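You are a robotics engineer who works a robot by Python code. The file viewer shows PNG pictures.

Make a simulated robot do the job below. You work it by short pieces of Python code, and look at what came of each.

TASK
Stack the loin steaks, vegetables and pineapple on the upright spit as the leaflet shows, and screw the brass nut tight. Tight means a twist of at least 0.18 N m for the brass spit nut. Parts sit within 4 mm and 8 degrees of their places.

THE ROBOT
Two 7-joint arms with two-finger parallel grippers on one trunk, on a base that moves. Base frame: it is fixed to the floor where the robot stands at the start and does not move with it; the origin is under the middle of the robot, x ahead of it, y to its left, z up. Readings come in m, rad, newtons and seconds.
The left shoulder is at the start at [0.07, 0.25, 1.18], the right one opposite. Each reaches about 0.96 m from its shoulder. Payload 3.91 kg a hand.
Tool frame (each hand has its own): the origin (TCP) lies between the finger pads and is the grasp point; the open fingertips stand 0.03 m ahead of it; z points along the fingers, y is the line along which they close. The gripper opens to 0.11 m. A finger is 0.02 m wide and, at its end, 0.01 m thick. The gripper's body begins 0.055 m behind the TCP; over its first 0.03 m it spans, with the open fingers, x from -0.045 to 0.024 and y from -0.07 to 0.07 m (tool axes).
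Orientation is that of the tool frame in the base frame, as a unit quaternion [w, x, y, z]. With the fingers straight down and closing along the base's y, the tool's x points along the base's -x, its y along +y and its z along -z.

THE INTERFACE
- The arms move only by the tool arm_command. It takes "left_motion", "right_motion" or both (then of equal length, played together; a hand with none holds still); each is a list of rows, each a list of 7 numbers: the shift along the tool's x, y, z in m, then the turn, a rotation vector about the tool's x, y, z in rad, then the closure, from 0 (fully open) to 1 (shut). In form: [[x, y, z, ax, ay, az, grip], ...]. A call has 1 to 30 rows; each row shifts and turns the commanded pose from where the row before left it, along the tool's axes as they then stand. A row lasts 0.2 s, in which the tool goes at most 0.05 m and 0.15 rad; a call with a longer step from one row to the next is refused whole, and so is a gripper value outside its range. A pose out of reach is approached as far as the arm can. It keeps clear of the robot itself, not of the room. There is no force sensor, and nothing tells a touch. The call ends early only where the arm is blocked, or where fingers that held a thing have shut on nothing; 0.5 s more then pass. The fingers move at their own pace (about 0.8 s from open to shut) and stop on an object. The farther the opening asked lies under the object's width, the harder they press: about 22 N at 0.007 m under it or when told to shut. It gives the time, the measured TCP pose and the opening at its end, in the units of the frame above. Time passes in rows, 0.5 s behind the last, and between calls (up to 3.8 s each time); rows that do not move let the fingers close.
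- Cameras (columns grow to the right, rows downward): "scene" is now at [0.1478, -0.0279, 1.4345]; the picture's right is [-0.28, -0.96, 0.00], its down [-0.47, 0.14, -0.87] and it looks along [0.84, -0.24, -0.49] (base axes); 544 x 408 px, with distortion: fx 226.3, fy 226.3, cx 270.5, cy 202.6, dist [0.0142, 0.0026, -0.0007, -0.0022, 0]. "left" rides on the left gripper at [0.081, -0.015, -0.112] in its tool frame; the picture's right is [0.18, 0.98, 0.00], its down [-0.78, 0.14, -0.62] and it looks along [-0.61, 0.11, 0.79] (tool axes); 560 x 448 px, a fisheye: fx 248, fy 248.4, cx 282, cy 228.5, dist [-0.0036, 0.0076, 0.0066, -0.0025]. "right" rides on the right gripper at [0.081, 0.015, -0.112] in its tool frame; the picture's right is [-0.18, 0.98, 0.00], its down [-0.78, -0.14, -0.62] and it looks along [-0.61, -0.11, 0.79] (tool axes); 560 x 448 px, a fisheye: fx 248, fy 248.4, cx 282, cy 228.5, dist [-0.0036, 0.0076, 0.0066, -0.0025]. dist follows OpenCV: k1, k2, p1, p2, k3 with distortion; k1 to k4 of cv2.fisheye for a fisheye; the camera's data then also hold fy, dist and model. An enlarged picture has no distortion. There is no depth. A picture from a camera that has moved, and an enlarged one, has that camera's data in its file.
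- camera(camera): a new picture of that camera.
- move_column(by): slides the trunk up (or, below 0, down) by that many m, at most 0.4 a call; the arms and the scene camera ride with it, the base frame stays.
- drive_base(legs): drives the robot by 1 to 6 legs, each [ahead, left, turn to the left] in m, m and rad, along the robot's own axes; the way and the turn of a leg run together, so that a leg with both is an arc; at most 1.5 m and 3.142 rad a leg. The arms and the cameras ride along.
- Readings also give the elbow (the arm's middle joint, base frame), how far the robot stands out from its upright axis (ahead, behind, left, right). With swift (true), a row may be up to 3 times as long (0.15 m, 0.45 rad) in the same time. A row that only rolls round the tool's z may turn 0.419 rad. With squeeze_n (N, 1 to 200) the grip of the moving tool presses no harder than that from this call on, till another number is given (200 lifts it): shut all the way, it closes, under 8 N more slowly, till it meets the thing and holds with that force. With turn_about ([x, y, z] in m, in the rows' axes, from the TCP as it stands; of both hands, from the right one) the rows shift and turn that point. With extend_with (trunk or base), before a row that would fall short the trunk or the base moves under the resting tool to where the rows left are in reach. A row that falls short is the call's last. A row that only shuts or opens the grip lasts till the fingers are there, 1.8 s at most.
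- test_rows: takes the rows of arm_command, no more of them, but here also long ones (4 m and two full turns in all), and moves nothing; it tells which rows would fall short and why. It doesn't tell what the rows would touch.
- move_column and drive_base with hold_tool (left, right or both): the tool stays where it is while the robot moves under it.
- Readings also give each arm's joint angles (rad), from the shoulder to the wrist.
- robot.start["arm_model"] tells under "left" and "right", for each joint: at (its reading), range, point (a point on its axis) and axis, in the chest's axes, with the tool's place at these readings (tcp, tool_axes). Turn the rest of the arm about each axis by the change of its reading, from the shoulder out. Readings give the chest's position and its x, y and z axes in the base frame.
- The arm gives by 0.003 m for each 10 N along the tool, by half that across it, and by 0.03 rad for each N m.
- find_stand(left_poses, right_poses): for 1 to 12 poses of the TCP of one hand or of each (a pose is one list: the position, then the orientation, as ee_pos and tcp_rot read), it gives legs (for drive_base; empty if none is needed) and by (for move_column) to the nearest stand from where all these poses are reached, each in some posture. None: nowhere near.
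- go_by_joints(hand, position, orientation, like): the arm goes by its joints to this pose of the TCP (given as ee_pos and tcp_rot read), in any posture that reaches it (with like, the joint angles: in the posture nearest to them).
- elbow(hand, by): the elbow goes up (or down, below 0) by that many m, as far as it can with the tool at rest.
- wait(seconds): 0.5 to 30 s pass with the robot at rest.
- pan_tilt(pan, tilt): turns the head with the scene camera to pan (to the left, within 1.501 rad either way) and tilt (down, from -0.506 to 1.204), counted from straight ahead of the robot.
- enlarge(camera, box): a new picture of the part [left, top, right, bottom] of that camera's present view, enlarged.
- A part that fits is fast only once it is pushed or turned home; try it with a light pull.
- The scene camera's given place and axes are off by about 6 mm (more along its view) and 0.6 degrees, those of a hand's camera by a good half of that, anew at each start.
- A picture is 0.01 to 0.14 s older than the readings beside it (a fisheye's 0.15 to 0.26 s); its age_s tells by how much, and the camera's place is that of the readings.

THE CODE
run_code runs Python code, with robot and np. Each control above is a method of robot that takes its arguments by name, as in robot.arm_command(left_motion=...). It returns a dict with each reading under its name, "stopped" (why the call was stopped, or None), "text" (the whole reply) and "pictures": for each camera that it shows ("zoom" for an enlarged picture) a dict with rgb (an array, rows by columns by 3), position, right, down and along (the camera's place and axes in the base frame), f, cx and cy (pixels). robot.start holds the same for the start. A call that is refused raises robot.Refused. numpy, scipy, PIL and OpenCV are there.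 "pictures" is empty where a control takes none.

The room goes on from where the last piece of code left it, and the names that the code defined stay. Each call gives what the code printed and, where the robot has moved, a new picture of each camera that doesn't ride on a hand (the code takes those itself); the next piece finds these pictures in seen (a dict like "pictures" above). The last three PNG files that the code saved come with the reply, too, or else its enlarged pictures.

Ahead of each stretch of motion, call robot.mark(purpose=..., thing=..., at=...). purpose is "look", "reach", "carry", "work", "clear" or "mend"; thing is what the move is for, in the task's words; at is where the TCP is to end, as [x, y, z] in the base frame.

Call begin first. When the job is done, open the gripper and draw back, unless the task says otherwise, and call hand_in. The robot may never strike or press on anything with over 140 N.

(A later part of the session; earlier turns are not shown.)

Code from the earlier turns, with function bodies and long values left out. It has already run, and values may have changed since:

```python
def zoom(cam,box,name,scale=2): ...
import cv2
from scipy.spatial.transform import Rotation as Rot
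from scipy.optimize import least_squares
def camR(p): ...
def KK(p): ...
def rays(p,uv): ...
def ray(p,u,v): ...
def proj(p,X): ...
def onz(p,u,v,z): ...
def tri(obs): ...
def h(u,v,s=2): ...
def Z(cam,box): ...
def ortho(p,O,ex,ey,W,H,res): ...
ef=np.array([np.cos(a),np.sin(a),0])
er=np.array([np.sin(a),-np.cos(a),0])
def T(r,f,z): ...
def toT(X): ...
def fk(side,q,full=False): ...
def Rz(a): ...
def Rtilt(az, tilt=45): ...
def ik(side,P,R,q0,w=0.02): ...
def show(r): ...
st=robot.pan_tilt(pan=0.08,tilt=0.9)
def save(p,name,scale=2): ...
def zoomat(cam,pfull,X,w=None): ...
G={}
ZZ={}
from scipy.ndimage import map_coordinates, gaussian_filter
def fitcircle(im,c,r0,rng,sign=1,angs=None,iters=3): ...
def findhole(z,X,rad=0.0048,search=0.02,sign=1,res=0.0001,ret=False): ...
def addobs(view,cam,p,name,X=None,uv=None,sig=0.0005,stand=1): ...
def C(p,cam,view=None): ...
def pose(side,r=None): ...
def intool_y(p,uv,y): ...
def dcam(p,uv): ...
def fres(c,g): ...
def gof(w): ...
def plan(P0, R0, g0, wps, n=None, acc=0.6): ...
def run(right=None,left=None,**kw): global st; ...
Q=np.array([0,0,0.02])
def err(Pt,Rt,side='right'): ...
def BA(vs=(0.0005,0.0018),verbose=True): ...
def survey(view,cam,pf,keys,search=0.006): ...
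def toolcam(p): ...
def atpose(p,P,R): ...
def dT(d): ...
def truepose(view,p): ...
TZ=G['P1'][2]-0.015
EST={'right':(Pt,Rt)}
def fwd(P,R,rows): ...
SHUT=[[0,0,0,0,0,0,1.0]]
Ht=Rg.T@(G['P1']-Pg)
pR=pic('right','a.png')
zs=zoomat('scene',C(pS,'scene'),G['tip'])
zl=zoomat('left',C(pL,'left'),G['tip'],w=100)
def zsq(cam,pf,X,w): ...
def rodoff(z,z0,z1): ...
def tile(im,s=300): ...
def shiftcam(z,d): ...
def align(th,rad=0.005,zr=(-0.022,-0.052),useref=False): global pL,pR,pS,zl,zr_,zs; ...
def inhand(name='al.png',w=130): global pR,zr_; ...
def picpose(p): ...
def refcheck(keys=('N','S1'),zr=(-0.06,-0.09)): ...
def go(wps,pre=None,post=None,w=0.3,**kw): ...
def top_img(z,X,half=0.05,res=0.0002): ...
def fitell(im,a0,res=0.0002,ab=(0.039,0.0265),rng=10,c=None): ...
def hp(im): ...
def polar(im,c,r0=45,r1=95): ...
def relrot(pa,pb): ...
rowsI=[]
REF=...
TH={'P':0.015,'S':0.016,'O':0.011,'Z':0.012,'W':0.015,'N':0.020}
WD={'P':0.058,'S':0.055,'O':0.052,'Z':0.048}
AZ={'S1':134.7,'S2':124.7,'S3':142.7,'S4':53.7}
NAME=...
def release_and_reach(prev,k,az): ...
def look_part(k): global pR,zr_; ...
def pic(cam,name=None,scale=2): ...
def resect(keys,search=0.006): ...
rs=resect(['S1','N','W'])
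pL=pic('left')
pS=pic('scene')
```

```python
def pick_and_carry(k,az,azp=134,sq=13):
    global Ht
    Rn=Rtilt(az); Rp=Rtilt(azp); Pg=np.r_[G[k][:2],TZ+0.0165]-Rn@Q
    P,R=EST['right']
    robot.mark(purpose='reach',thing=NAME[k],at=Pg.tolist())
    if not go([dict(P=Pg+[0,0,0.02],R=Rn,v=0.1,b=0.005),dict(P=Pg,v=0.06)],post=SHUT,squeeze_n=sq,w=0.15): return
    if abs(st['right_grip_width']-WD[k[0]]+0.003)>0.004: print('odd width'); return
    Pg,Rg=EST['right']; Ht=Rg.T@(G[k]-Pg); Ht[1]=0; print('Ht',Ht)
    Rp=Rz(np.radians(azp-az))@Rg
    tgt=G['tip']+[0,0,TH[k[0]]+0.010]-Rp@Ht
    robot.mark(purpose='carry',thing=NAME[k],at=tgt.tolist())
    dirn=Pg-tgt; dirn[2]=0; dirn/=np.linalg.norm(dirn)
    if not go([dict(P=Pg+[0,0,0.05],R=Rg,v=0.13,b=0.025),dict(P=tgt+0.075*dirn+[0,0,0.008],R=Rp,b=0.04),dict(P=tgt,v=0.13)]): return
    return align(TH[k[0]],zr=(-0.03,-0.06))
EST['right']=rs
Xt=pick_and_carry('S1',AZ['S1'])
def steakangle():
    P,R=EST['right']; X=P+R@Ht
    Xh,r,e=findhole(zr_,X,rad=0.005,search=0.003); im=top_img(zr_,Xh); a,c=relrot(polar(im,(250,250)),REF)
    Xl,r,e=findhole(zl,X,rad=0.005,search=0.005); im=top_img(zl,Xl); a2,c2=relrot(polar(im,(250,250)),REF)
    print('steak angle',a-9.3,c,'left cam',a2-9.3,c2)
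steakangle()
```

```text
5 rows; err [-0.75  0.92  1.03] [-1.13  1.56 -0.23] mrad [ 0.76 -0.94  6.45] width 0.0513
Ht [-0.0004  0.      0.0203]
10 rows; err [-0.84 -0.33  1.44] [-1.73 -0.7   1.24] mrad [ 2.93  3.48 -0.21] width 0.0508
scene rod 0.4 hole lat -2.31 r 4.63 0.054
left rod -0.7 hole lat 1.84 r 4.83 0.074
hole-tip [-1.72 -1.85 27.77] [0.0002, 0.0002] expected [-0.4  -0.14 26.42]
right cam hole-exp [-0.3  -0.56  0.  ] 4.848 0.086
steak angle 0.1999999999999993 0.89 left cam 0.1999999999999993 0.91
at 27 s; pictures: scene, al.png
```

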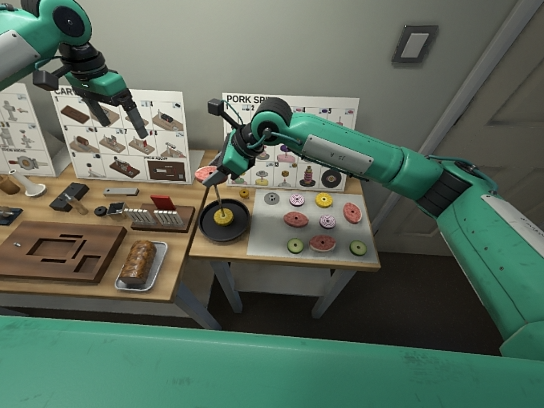

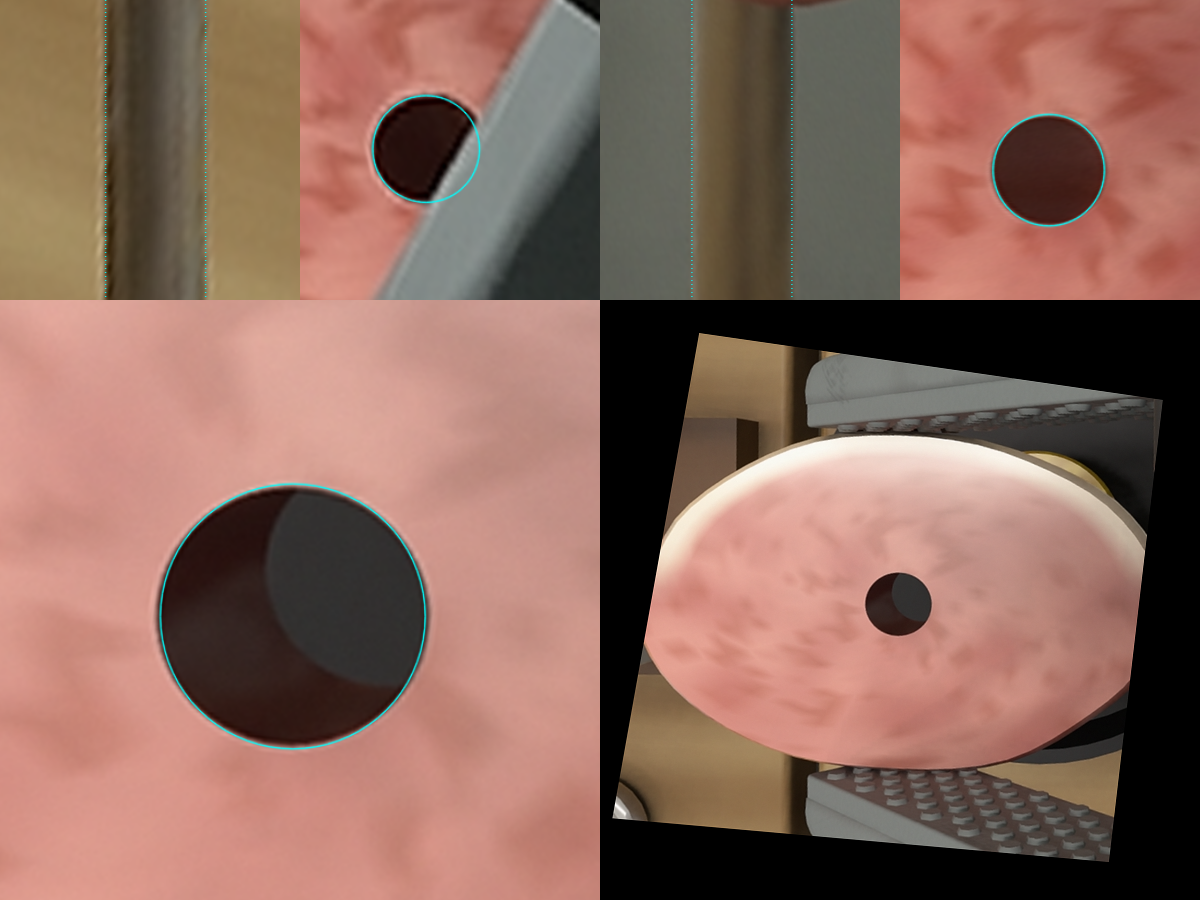

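```python
ORDER=['P1','S1','O2','S2','Z1','S3','O1','S4','Z2','P2','W']
TOP={}; z_=0.020
for k in ORDER: z_+=TH[k[0]]; TOP[k]=z_
print(TOP)
def thread(k,Xt,dyaw=0.0,bias=(0.0006,-0.0002)):
    P,R=EST['right']; Xt=Xt+bias[0]*er+bias[1]*ef
    P=Xt-R@Ht; EST['right']=(P,R)
    Rn=Rz(np.radians(dyaw))@R
    def at(z): return np.r_[G['tip'][:2],z]-Rn@Ht
    zt=G['tip'][2]+TH[k[0]]; zb=TZ+TOP[k]+0.0008
    robot.mark(purpose='carry',thing=NAME[k],at=at(zb).tolist())
    z1=max(zt-0.022,zb)
    ok=go([dict(P=at(zt+0.005),R=Rn,v=0.025,b=0.001),dict(P=at(zt-0.005),v=0.025,b=0),dict(P=at(z1),v=0.06)],w=0.1)
    # the part must not have shifted in the fingers
    P,R=EST['right']; X=P+R@Ht; z=atpose(zsq('right',pic('right'),X,110),P,R)
    im=top_img(z,X,half=0.022); ref=HOVIM
    yy,xx=np.mgrid[:220,:220]; m=(np.hypot(xx-110,yy-110)>55)&(np.hypot(xx-110,yy-110)<108)
    cc=np.corrcoef(hp(im)[m],hp(ref)[m])[0,1]
    Xq,r,e=findhole(z,G['tip'],rad=0.003,search=0.003,sign=-1); print('same',round(cc,2),'tip seen',dT(Xq-G['tip']),round(r*1e3,2),round(e*1e3,3))
    if ok and (cc>0.6 or (abs(r-0.003)<0.00015 and e<6e-5 and np.linalg.norm(Xq-G['tip'])<0.002)) and z1>zb:
        go([dict(P=at(zb+min(0.01,(z1-zb)/2))-0.0002*er,R=Rn,v=0.13,b=0),dict(P=at(zb)-0.0002*er,v=0.04)],w=0.1)
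    inhand()
def hov():
    global HOVIM
    P,R=EST['right']; HOVIM=top_img(zr_,P+R@Ht,half=0.022)
hov(); thread('S1',Xt)
```

```text
{'P1': 0.035, 'S1': 0.051000000000000004, 'O2': 0.062, 'S2': 0.078, 'Z1': 0.09, 'S3': 0.106, 'O1': 0.11699999999999999, 'S4': 0.133, 'Z2': 0.14500000000000002, 'P2': 0.16000000000000003, 'W': 0.17500000000000004}
6 rows; err [ 0.86  2.47 -0.04] [ 0.68  2.21 -0.06] mrad [ 3.02  3.8  -0.16] width 0.0511
same 0.99 tip seen [-0.2 -0.9  0. ] 3.01 0.013
7 rows; err [-0.07  2.45  0.05] [ 1.15  2.49 -0.43] mrad [0.18 2.96 0.77] width 0.0511
at 30 s; pictures: scene, al.png
```

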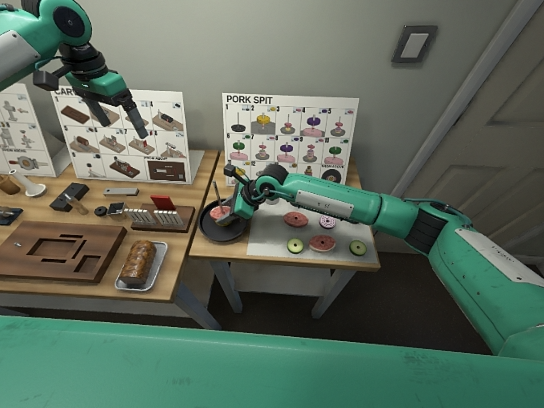

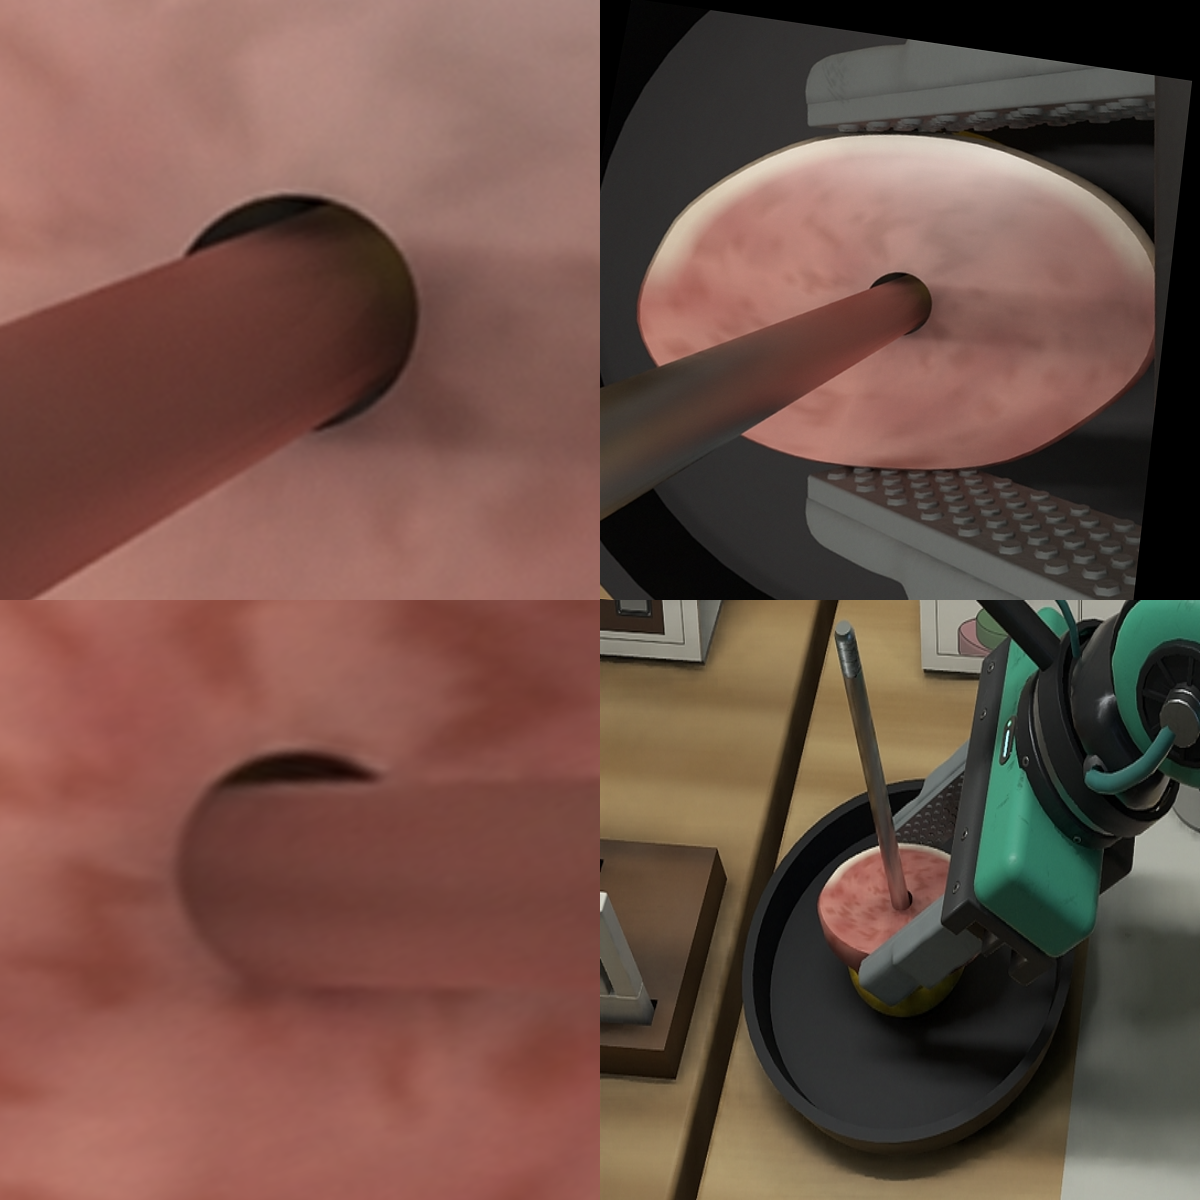

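```python
Xh=release_and_reach('S1','O2',134)
rs=resect(['O2','S2','O1','Z1','W'])
def stackpic(name='b.png'):
    pS=pic('scene'); pL=pic('left')
    a=zsq('scene',pS,G['tip']-[0,0,.10],80); b=zsq('left',pL,G['tip']-[0,0,.09],76)
    save(np.hstack([tile(a['rgb'],600),tile(b['rgb'],600)]),name,1); return a,b
def topangle(k,zs_):
    X=np.r_[G['tip'][:2],TZ+TOP[k]]
    for z in zs_:
        im=top_img(z,X); best=max((relrot(polar(im,(250+i,250+j)),REF)[::-1]+(i,j) for i in range(-9,10,3) for j in range(-9,10,3)))
        print('top steak angle',round(best[1]-9.3,1),best[0],best[2]*.2,-best[3]*.2)
topangle('S1',stackpic())
```

```text
1 rows; err [ 0.08  2.56 -0.13] [ 1.29  2.55 -0.63] mrad [-1.09  2.01 -1.21] width 0.0662
11 rows; err [ 2.12  2.35 -1.67] [ 1.13  2.93 -2.35] mrad [ 3.67 -0.87  3.92] width 0.0627
O2 seen-map [-1.92 -1.81  0.  ] r 5.0 e 0.001 depth err mm -1.1
resect ['O2', 'S2', 'O1', 'Z1', 'W'] [ 1.52  1.54 -1.57] [ 0.99 -1.25  3.4 ] 6.2
top steak angle 0.2 0.7 0.6000000000000001 1.2000000000000002
top steak angle 0.2 0.82 0.6000000000000001 1.2000000000000002
at 33 s; pictures: scene, a.png, b.png
```

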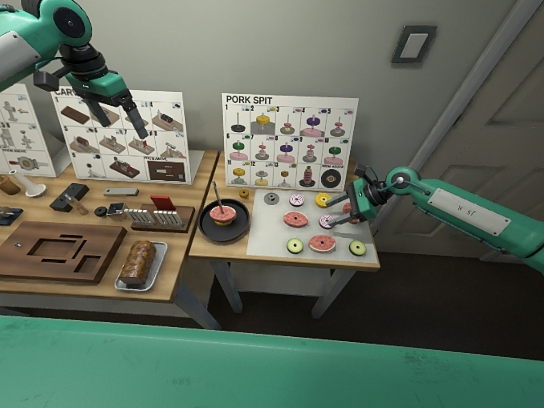

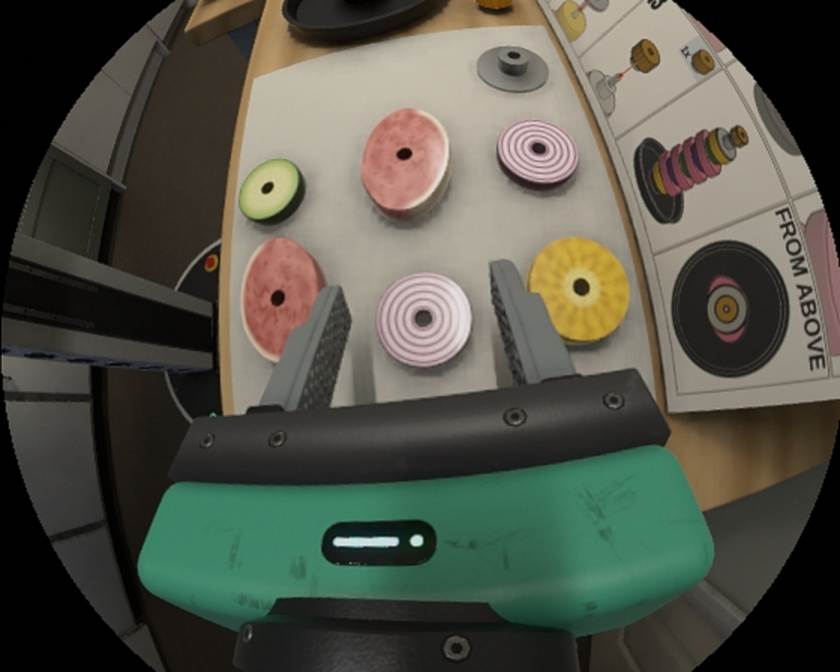

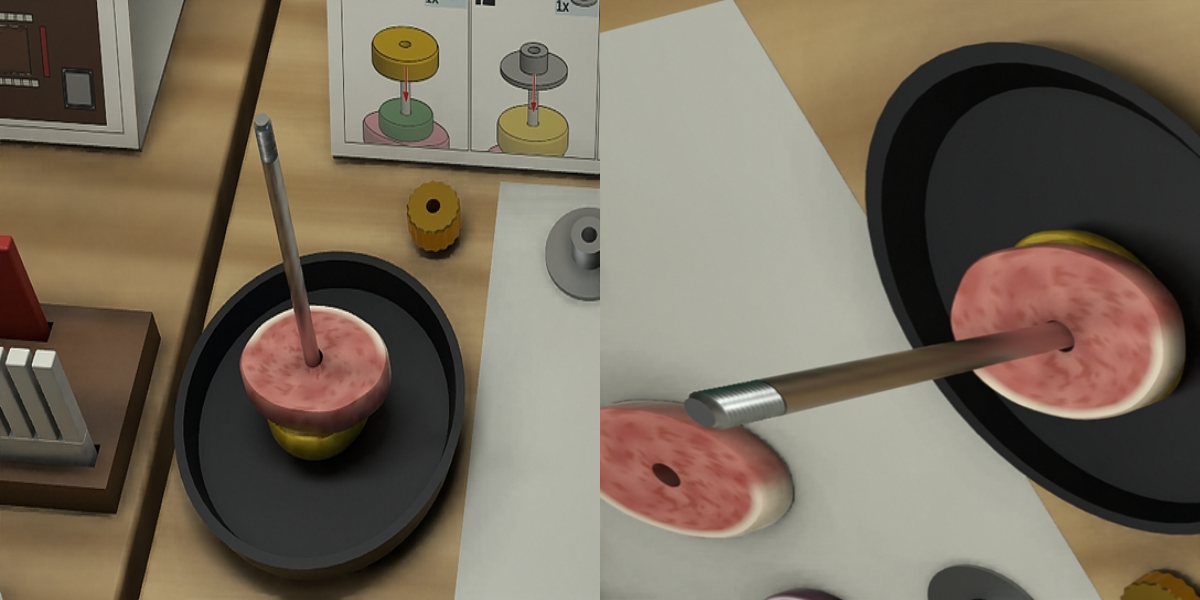

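```python
EST['right']=rs
Xt=pick_and_carry('O2',134)
```

```text
4 rows; err [-1.91 -1.68  3.13] [-2.4  -1.38  1.97] mrad [-0.54 -0.55 -4.63] width 0.05
Ht [-0.0044  0.      0.0239]
13 rows; err [-2.2  -1.19  1.71] [-1.54  0.66  0.13] mrad [-1.04 -2.39 -2.78] width 0.0487
scene rod 0.2 hole lat 3.17 r 4.76 0.308
left rod -0.5 hole lat 0.84 r 4.8 0.074
hole-tip [ 3.82 -0.84 17.49] [0.0001, 0.0001] expected [-0.55 -0.07 21.27]
right cam hole-exp [ 0.72 -0.19  0.  ] 4.744 0.05
at 38 s; pictures: scene, al.png
```

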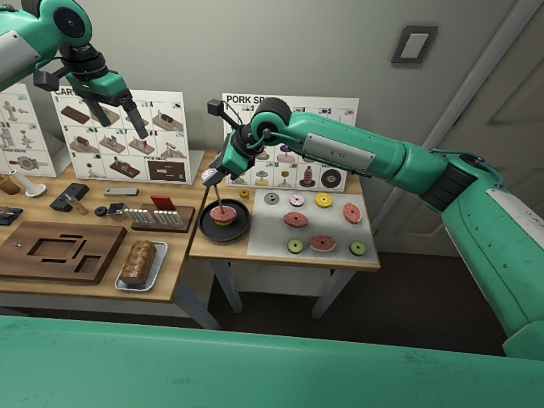

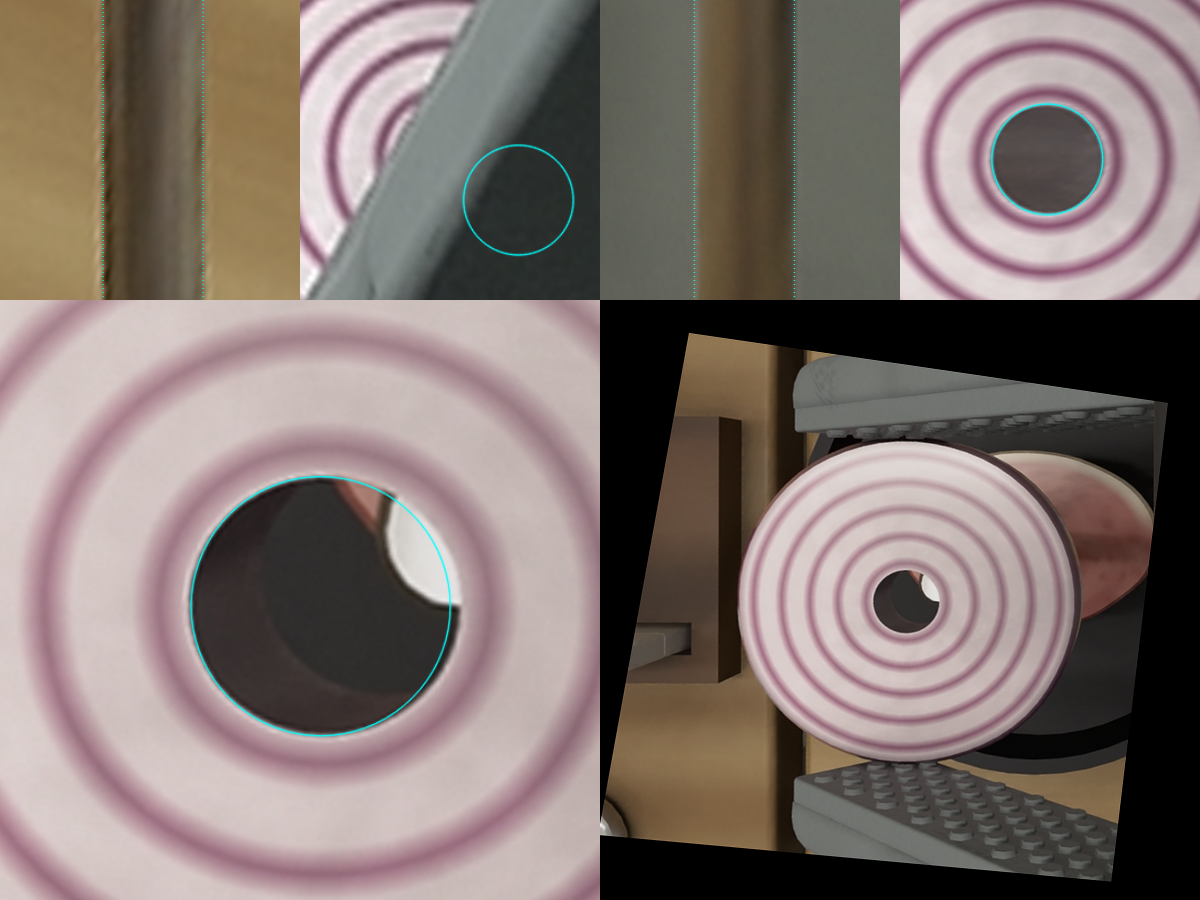

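```python
def align(th,rad=0.005,zr=(-0.03,-0.06),rmax=0.0225):
    global pR,pL,pS,zs,zl,zr_,Ht
    pR=pic('right'); pL=pic('left'); pS=pic('scene')
    P,R=EST['right']; X=P+R@Ht
    zr_=atpose(zsq('right',pR,X,110),P,R)
    Xh,r,e=findhole(zr_,X,rad=rad,search=0.003,res=0.00004)
    f=fitell(top_img(zr_,Xh,0.008,0.00004),0,res=0.00004,ab=(rad,rad*0.96),rng=9); Xh=Xh+(f[0]*er+f[1]*ef)*1e-3
    print('right cam hole-exp',dT(Xh-X),np.round(f[2:4],2)); X=Xh; Ht=R.T@(X-P)
    res=0.0001; A_=top_img(zr_,X,0.025,res); yy,xx=np.mgrid[:500,:500]; x=(xx-250)*res; y=-(yy-250)*res
    def feat(im): g=im.astype(np.float32).sum(2); g=np.log(g+60); return (gaussian_filter(g,3)-gaussian_filter(g,12)).astype(np.float32)
    tiles=[];obs=[];A=[];b=[]
    for cam,pf,w in (('scene',pS,70),('left',pL,66)):
        z=zsq(cam,pf,G['tip']+[0,0,-0.008],w); o,lat,im=rodoff(z,*zr); z=shiftcam(z,-o*lat)
        m=(np.hypot(x,y)<rmax)&(np.hypot(x,y)>rad+0.001)
        if cam=='scene': m&=(x<-0.0095+0.5*y)
        B_=top_img(z,X,0.030,res); cc=cv2.matchTemplate(feat(B_),feat(A_),cv2.TM_CCOEFF_NORMED,mask=m.astype(np.float32))
        v,u=np.unravel_index(np.nanargmax(cc),cc.shape); Xc=X+(u-50)*res*er-(v-50)*res*ef
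        X2,r,e=findhole(z,X,rad=rad,search=0.005)
        print(cam,'rod',round(o*1e3,2),'match',dT(Xc-X),round(float(cc[v,u]),2),'holefit',dT(X2-X),round(r*1e3,2),round(e*1e3,3))
        if cam=='left' and e<1.2e-4: Xc=X2
        im2=top_img(z,Xc,0.027,0.00018); 
        for rr in (rad,0.0235): cv2.circle(im2,(150,150),int(rr/0.00018),(0,255,255),1)
        obs.append((z,*proj(z,Xc)[0])); tiles+=[tile(im),tile(im2)]; A.append(lat[:2]); b.append((Xc-G['tip'])@lat)
        if cam=='scene': zs=z
        else: zl=z
    Xt,e=tri(obs); Xt[:2]=G['tip'][:2]+np.linalg.solve(A,b)
    print('hole-tip',dT(Xt-G['tip']),e,'expected',dT(X-G['tip']))
    im=top_img(zr_,X,0.012,0.00004); t=np.linspace(0,6.283,40); tp=G['tip']+(X-Xt); o=zr_['position']
    ring=tp+0.003*(np.outer(np.cos(t),er)+np.outer(np.sin(t),ef)); ring=o+(ring-o)*(X[2]-o[2])/(tp[2]-o[2])-X
    for q in ring: cv2.circle(im,(int(300+q@er/0.00004),int(300-q@ef/0.00004)),1,(0,255,0),-1)
    save(np.vstack([np.hstack(tiles),np.hstack([tile(im,600),tile(top_img(zr_,X,.045,.00015),600)])]),'al.png',1)
    hov(); return Xt
Xt=align(0.011)
```

```text
right cam hole-exp [ 0.88 -0.17  0.  ] [4.96 4.72]
scene rod 0.2 match [-0.9 -0.4  0. ] 0.9 holefit [ 5.96 -2.44  0.  ] 5.0 0.229
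left rod -0.5 match [-1.1 -0.6  0. ] 0.95 holefit [-1.16 -0.6   0.  ] 4.8 0.074
hole-tip [-0.48 -0.84 21.21] [0.0001, 0.0001] expected [ 0.34 -0.24 21.27]
at 38 s; pictures: al.png
```

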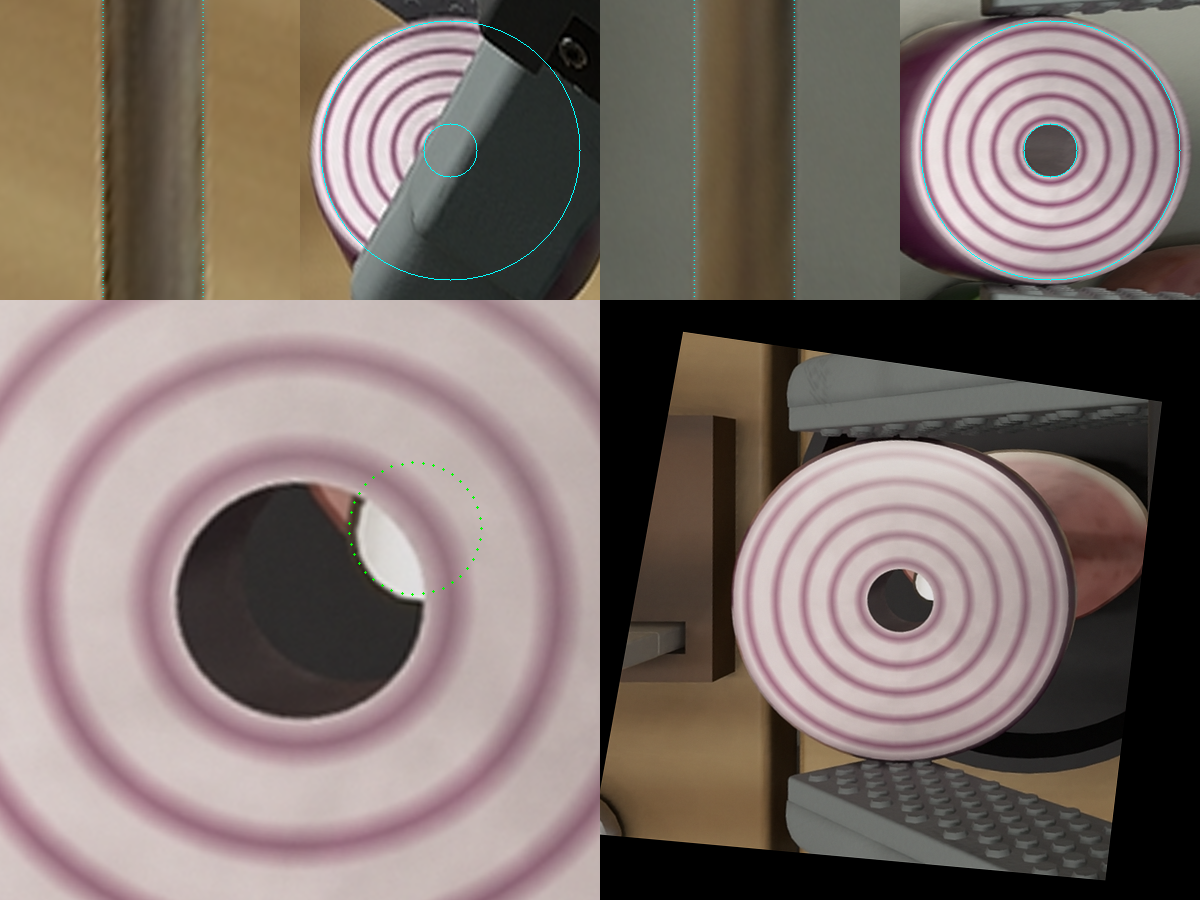

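```python
thread('O2',Xt,bias=(0.0003,0.0003))
```

```text
5 rows; err [-0.2   0.51  7.  ] [-1.11 -0.91  4.75] mrad [ 5.9   8.37 -4.27] width 0.0487
same 1.0 tip seen [-1.03  0.76  0.  ] 3.07 0.024
7 rows; err [ 1.7   0.68 -0.81] [ 0.89  1.78 -1.79] mrad [-0.05  4.74  4.44] width 0.0487
at 41 s; pictures: scene, al.png
```

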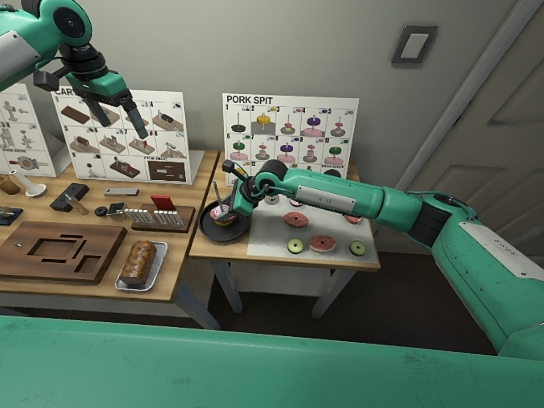

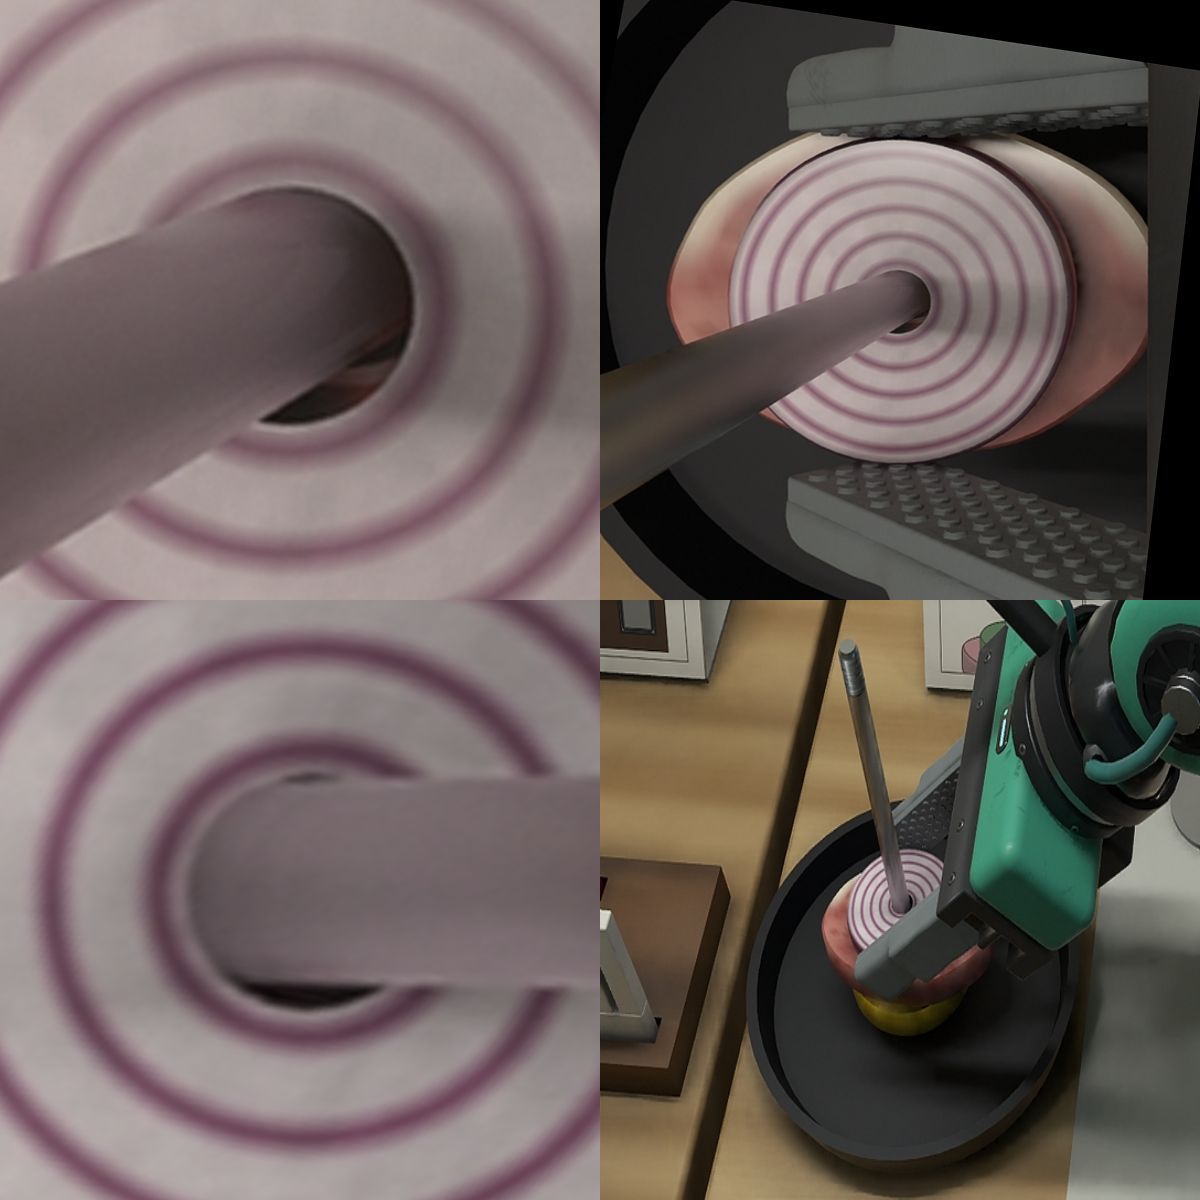

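```python
print(st['text'])
refcheck(keys=('N',),zr=(-0.03,-0.06))
def matchface(z,X,m=None,res=0.0001):
    def feat(im): g=im.astype(np.float32).sum(2); g=np.log(g+60); return (gaussian_filter(g,3)-gaussian_filter(g,12)).astype(np.float32)
    A_=cv2.resize(HOVIM,(440,440),interpolation=cv2.INTER_CUBIC); yy,xx=np.mgrid[:440,:440]; x=(xx-220)*res; y=-(yy-220)*res
    mm=(np.hypot(x,y)<0.0215)&(np.hypot(x,y)>0.006)&m(x,y)
    cc=cv2.matchTemplate(feat(top_img(z,X,0.027,res)),feat(A_),cv2.TM_CCOEFF_NORMED,mask=mm.astype(np.float32))
    v,u=np.unravel_index(np.nanargmax(cc),cc.shape); return X+(u-50)*res*er-(v-50)*res*ef,float(cc[v,u])
def seat(k):
    X=np.r_[G['tip'][:2],TZ+TOP[k]]; pS=pic('scene'); pL=pic('left'); ob=[]
    for cam,pf in (('scene',pS),('left',pL)):
        zn=zsq(cam,pf,G['tip']-[0,0,.03],66); o,lat,_=rodoff(zn,-0.018,-0.028)
        z=shiftcam(zsq(cam,pf,X,66),-o*lat); Xc,c=matchface(z,X,(lambda x,y:(x<-0.0095+0.5*y)&(x<-0.005-0.45*y)) if cam=='scene' else (lambda x,y:(x<0)|(abs(y)>0.006))); ob.append((z,*proj(z,Xc)[0])); print(cam,dT(Xc-X),round(c,2))
    Xt,e=tri(ob); print('part top - place',dT(Xt-X),e); return Xt
seat('O2')
P,R=EST['right']; X=P+R@Ht; print('est',dT(X-np.r_[G['tip'][:2],TZ+TOP['O2']]))
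Xc,c=matchface(zr_,X,lambda x,y:(x>0)|(y>0.005)); print('in hand',dT(Xc-X),c)
```

```text
clock: 41.5
left_ee_pos: [0.6479, 0.1834, 1.1612]
left_tcp_rot: [-0.002, -0.208, 0.978, -0.002]
left_grip_width: 0.1099
left_joint angles: [1.587, 1.047, -1.346, 1.641, 1.595, -1.808, 0.258]
left_elbow: [0.2907, 0.1062, 1.2664]
right_ee_pos: [0.7562, -0.0419, 0.9385]
right_tcp_rot: [-0.355, 0.359, 0.85, 0.15]
right_grip_width: 0.0487
right_joint angles: [1.073, 0.243, -1.435, 1.614, -1.815, 0.838, -0.34]
right_elbow: [1.0127, -0.4701, 1.0734]
right joints allow a turn about the tool's z of: [3.665, -2.618]
trunk travel left (down, up): [-0.693, 0.247]
robot x, y, heading: [0.4862, -0.5215, 0.752]
stands out: [0.654, 0.29, 0.666, 0.392]
chest position: [0.4906, -0.5163, 1.2594]
chest axes: [[0.7268, 0.6868, -0.0036], [-0.6868, 0.7268, -0.0016], [0.0015, 0.0036, 1.0]]
head pan, tilt: [0.079, 0.901]
scene N [-4.65 -3.62  0.  ] 4.56
scene rod 0.1 [0.919  0.3944 0.    ]
left N [-0.05  0.91  0.  ] 4.35
left rod -0.7 [ 0.0027 -1.      0.    ]
scene [ 1.  -0.7  0. ] 0.96
left [0.7 0.  0. ] 0.95
part top - place [ 0.92 -0.14 -0.53] [0.0002, 0.0002]
est [-0.08  0.12  0.68]
in hand [-0.4 -0.1  0. ] 0.9602802991867065
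at 41 s; pictures: 270_zoom.png, 271_zoom.png, 272_zoom.png
```

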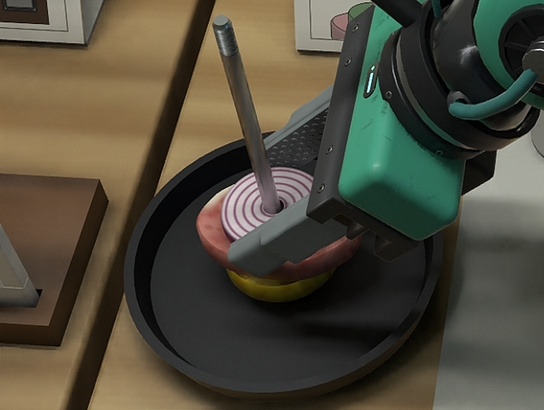

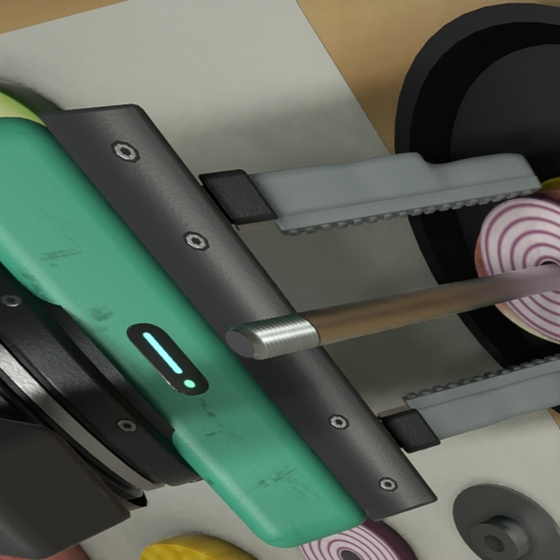

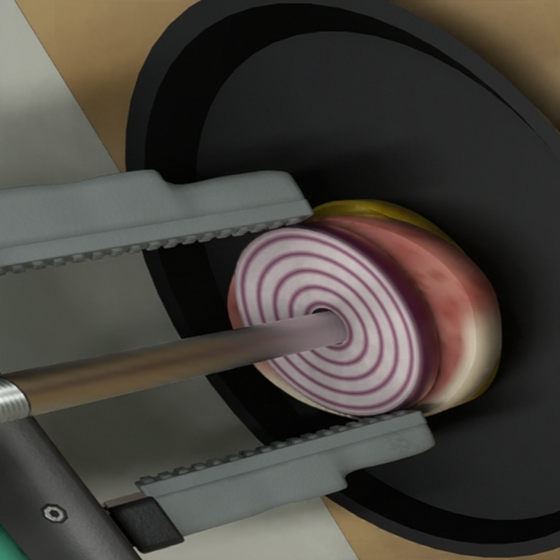

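```python
def release_and_reach(prev,k,az,lift=0.0):
    P,R=EST['right']; Rn=Rtilt(az)
    gopen=gof(max(WD[prev[0]],WD[k[0]])+0.011); gn=gof(WD[k[0]]+0.011)
    Pg=np.r_[G[k][:2],TZ+0.0165]-Rn@Q; Ph=Pg+[0,0,0.04]
    back=P+0.05*er+[0,0,0.04 if P[2]<TZ+0.1 else 0.025]
    robot.mark(purpose='clear',thing=NAME[prev],at=back.tolist())
    go([],pre=[[*(R.T@[0,0,lift]).tolist(),0,0,0,gopen]])
    robot.mark(purpose='reach',thing=NAME[k],at=Pg.tolist())
    go([dict(P=back,R=R,v=0.14,b=0.025),dict(P=Ph+[0,0,0.025],R=Rn,g=gn,b=0.025),dict(P=Ph,v=0.12)])
    return look_part(k)
def thread(k,Xt,dyaw=0.0,bias=(0.0003,0.0)):
    P,R=EST['right']; Xt=Xt+bias[0]*er+bias[1]*ef
    P=Xt-R@Ht; EST['right']=(P,R)
    Rn=Rz(np.radians(dyaw))@R
    def at(z): return np.r_[G['tip'][:2],z]-Rn@Ht
    zt=G['tip'][2]+TH[k[0]]; zb=TZ+TOP[k]+0.0005
    robot.mark(purpose='carry',thing=NAME[k],at=at(zb).tolist())
    z1=zt-0.009
    ok=go([dict(P=at(zt+0.005),R=Rn,v=0.025,b=0.001),dict(P=at(z1),v=0.03)],w=0.0)
    P,R=EST['right']; X=P+R@Ht; z=atpose(zsq('right',pic('right'),X,90),P,R)
    Xq,r,e,im=findhole(z,G['tip'],rad=0.003,search=0.002,sign=-1,ret=True,res=0.00004); save(im,'tip.png',1)
    off=X-Xq; off[2]=0; print('hole-tip',dT(off),round(r*1e3,2),round(e*1e3,3))
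    if ok and abs(r-0.003)<0.00015 and e<6e-5 and np.linalg.norm(off)<0.0018 and abs(X[2]-z1)<0.002:
        EST['right']=(P+np.r_[(G['tip']-Xq)[:2],0],R); lower(k,Rn)
    else: inhand()
def lower(k,Rn=None):
    P,R=EST['right']; Rn=R if Rn is None else Rn; z1=(P+R@Ht)[2]; zb=TZ+TOP[k]+0.0005
    def at(z): return np.r_[G['tip'][:2],z]-Rn@Ht
    w=[dict(P=at(z1-0.003),R=Rn,v=0.02,b=0.001)]
    if z1-zb>0.03: w+=[dict(P=at(z1-0.010),v=0.035,b=0),dict(P=at(zb+0.01),v=0.13,b=0)]
    go(w+[dict(P=at(zb),v=0.035)],w=0.1); inhand(); seat(k)
Xh=release_and_reach('O2','S2',AZ['S2'],lift=0.003)
rs=resect(['S2','O1','Z1','W','N'])
_=stackpic()
```

```text
1 rows; err [ 1.16 -0.44 -5.88] [ 0.92  0.12 -5.3 ] mrad [-4.05 -6.98  2.98] width 0.066
9 rows; err [-0.42 -0.5   1.23] [0.84 0.47 0.69] mrad [-0.61 -0.    6.88] width 0.066
S2 seen-map [0.72 1.73 0.  ] r 4.909 e 0.0 depth err mm 2.3
angle -9.8 0.76
resect ['S2', 'O1', 'Z1', 'W', 'N'] [-0.23 -1.33  2.25] [-2.92 -0.42  5.27] 32.7
at 44 s; pictures: scene, a.png, b.png
```

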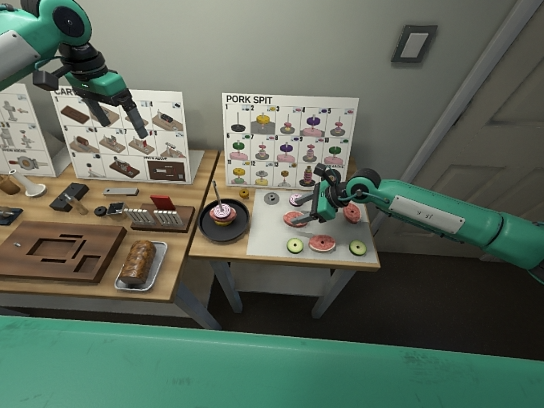

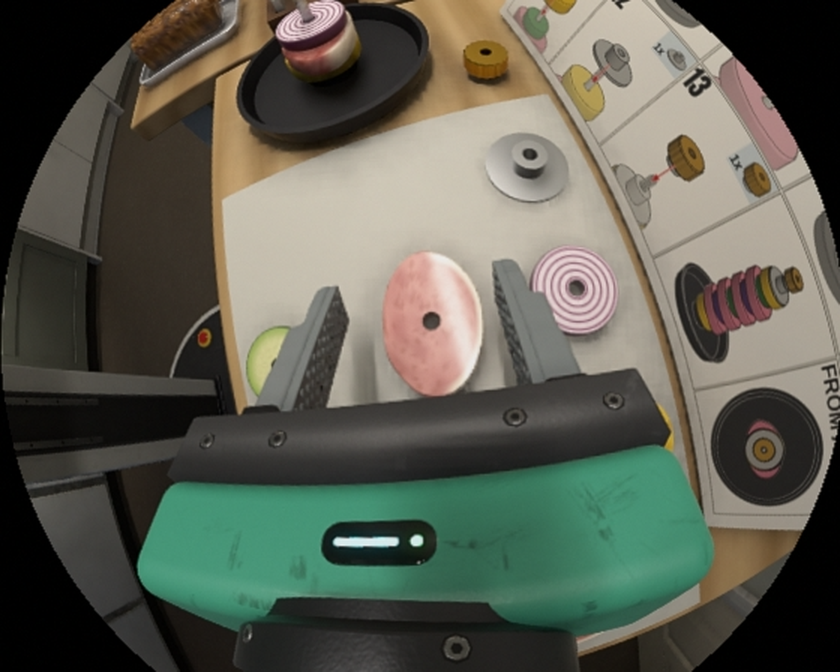

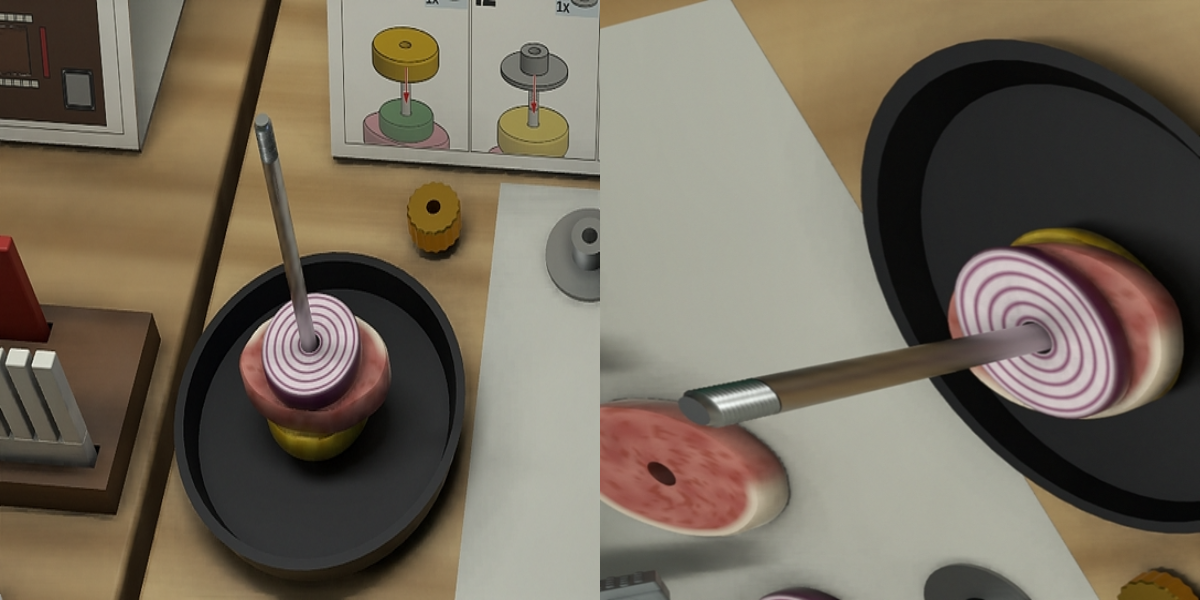

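```python
rs=resect(['S2','O1','W','N'])
EST['right']=rs
Xt=pick_and_carry('S2',AZ['S2']); steakangle()
```

```text
resect ['S2', 'O1', 'W', 'N'] [-0.4  -1.6   1.59] [0.22 0.47 4.06] 5.2
5 rows; err [ 1.57 -0.89 -0.17] [ 0.55 -0.73 -0.08] mrad [ 1.03  2.16 -0.21] width 0.0518
Ht [-0.0002  0.      0.0204]
11 rows; err [-0.63  2.09 -1.59] [ 0.11  1.16 -2.69] mrad [-4.15  3.35 -8.94] width 0.0509
right cam hole-exp [-1.93 -0.54  0.  ] [4.98 4.73]
scene rod 0.3 match [ 0.1 -0.4  0. ] 0.85 holefit [-0.25 -0.37  0.  ] 4.71 0.065
left rod 0.1 match [-1.1  0.8  0. ] 0.83 holefit [-1.24  0.78  0.  ] 4.78 0.076
hole-tip [-2.43  0.75 24.45] [0.0001, 0.0001] expected [-2.02 -0.03 25.37]
steak angle 0.1999999999999993 0.89 left cam -0.3000000000000007 0.88
at 49 s; pictures: scene, al.png
```

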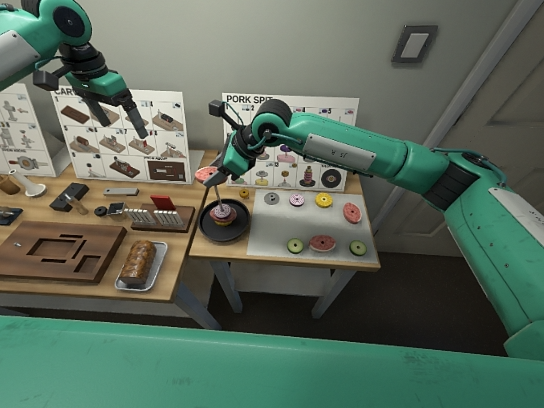

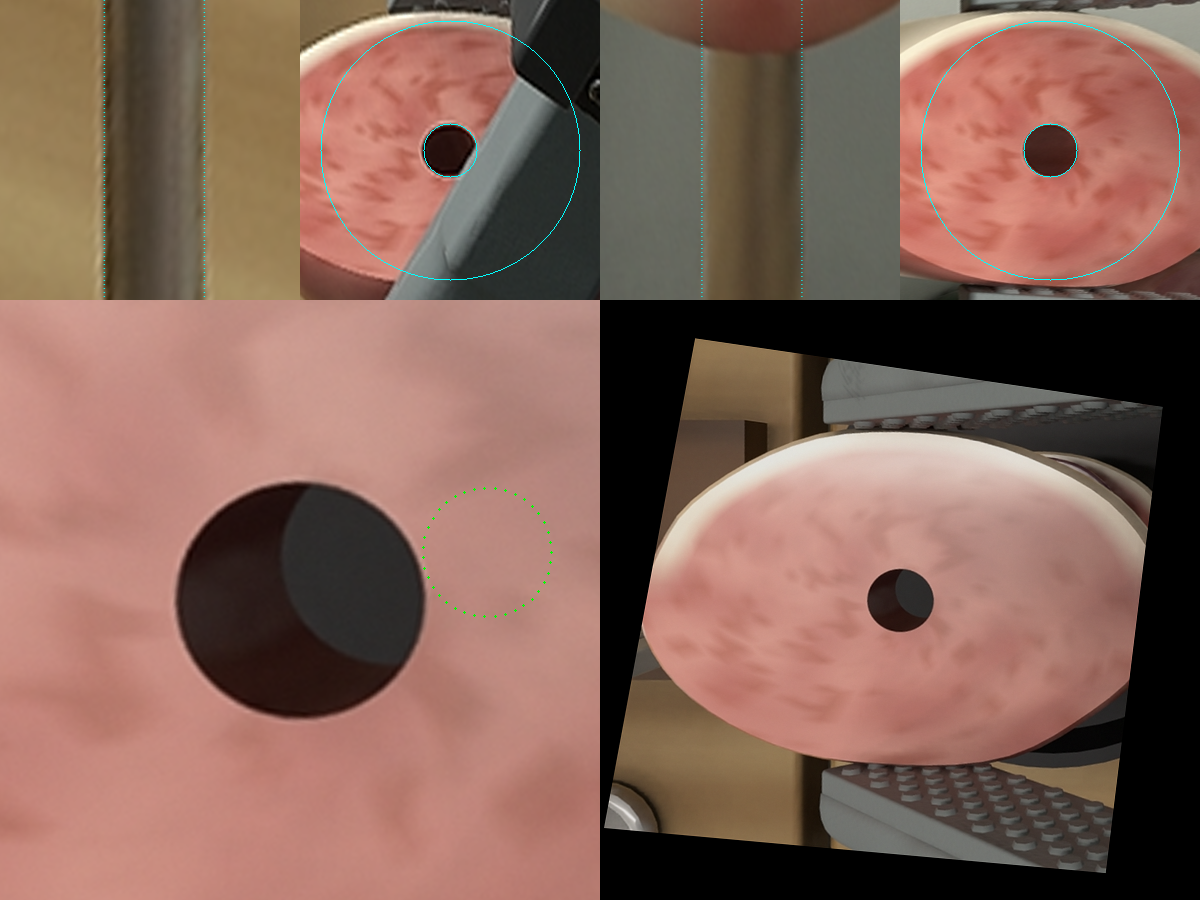

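```python
thread('S2',Xt)
```

```text
4 rows; err [-0.88  1.6   0.62] [-0.48  2.28 -0.6 ] mrad [-3.55  1.5  -4.39] width 0.0508
hole-tip [-0.89  0.79  0.  ] 2.98 0.021
8 rows; err [1.19 0.58 0.31] [0.66 0.18 0.11] mrad [ 0.14  4.84 -4.59] width 0.0509
scene [0.7 0.7 0. ] 0.74
left [ 3.2 -0.3  0. ] 0.74
part top - place [ 1.46 -0.52  2.06] [0.0003, 0.0003]
at 52 s; pictures: scene, tip.png, al.png
```

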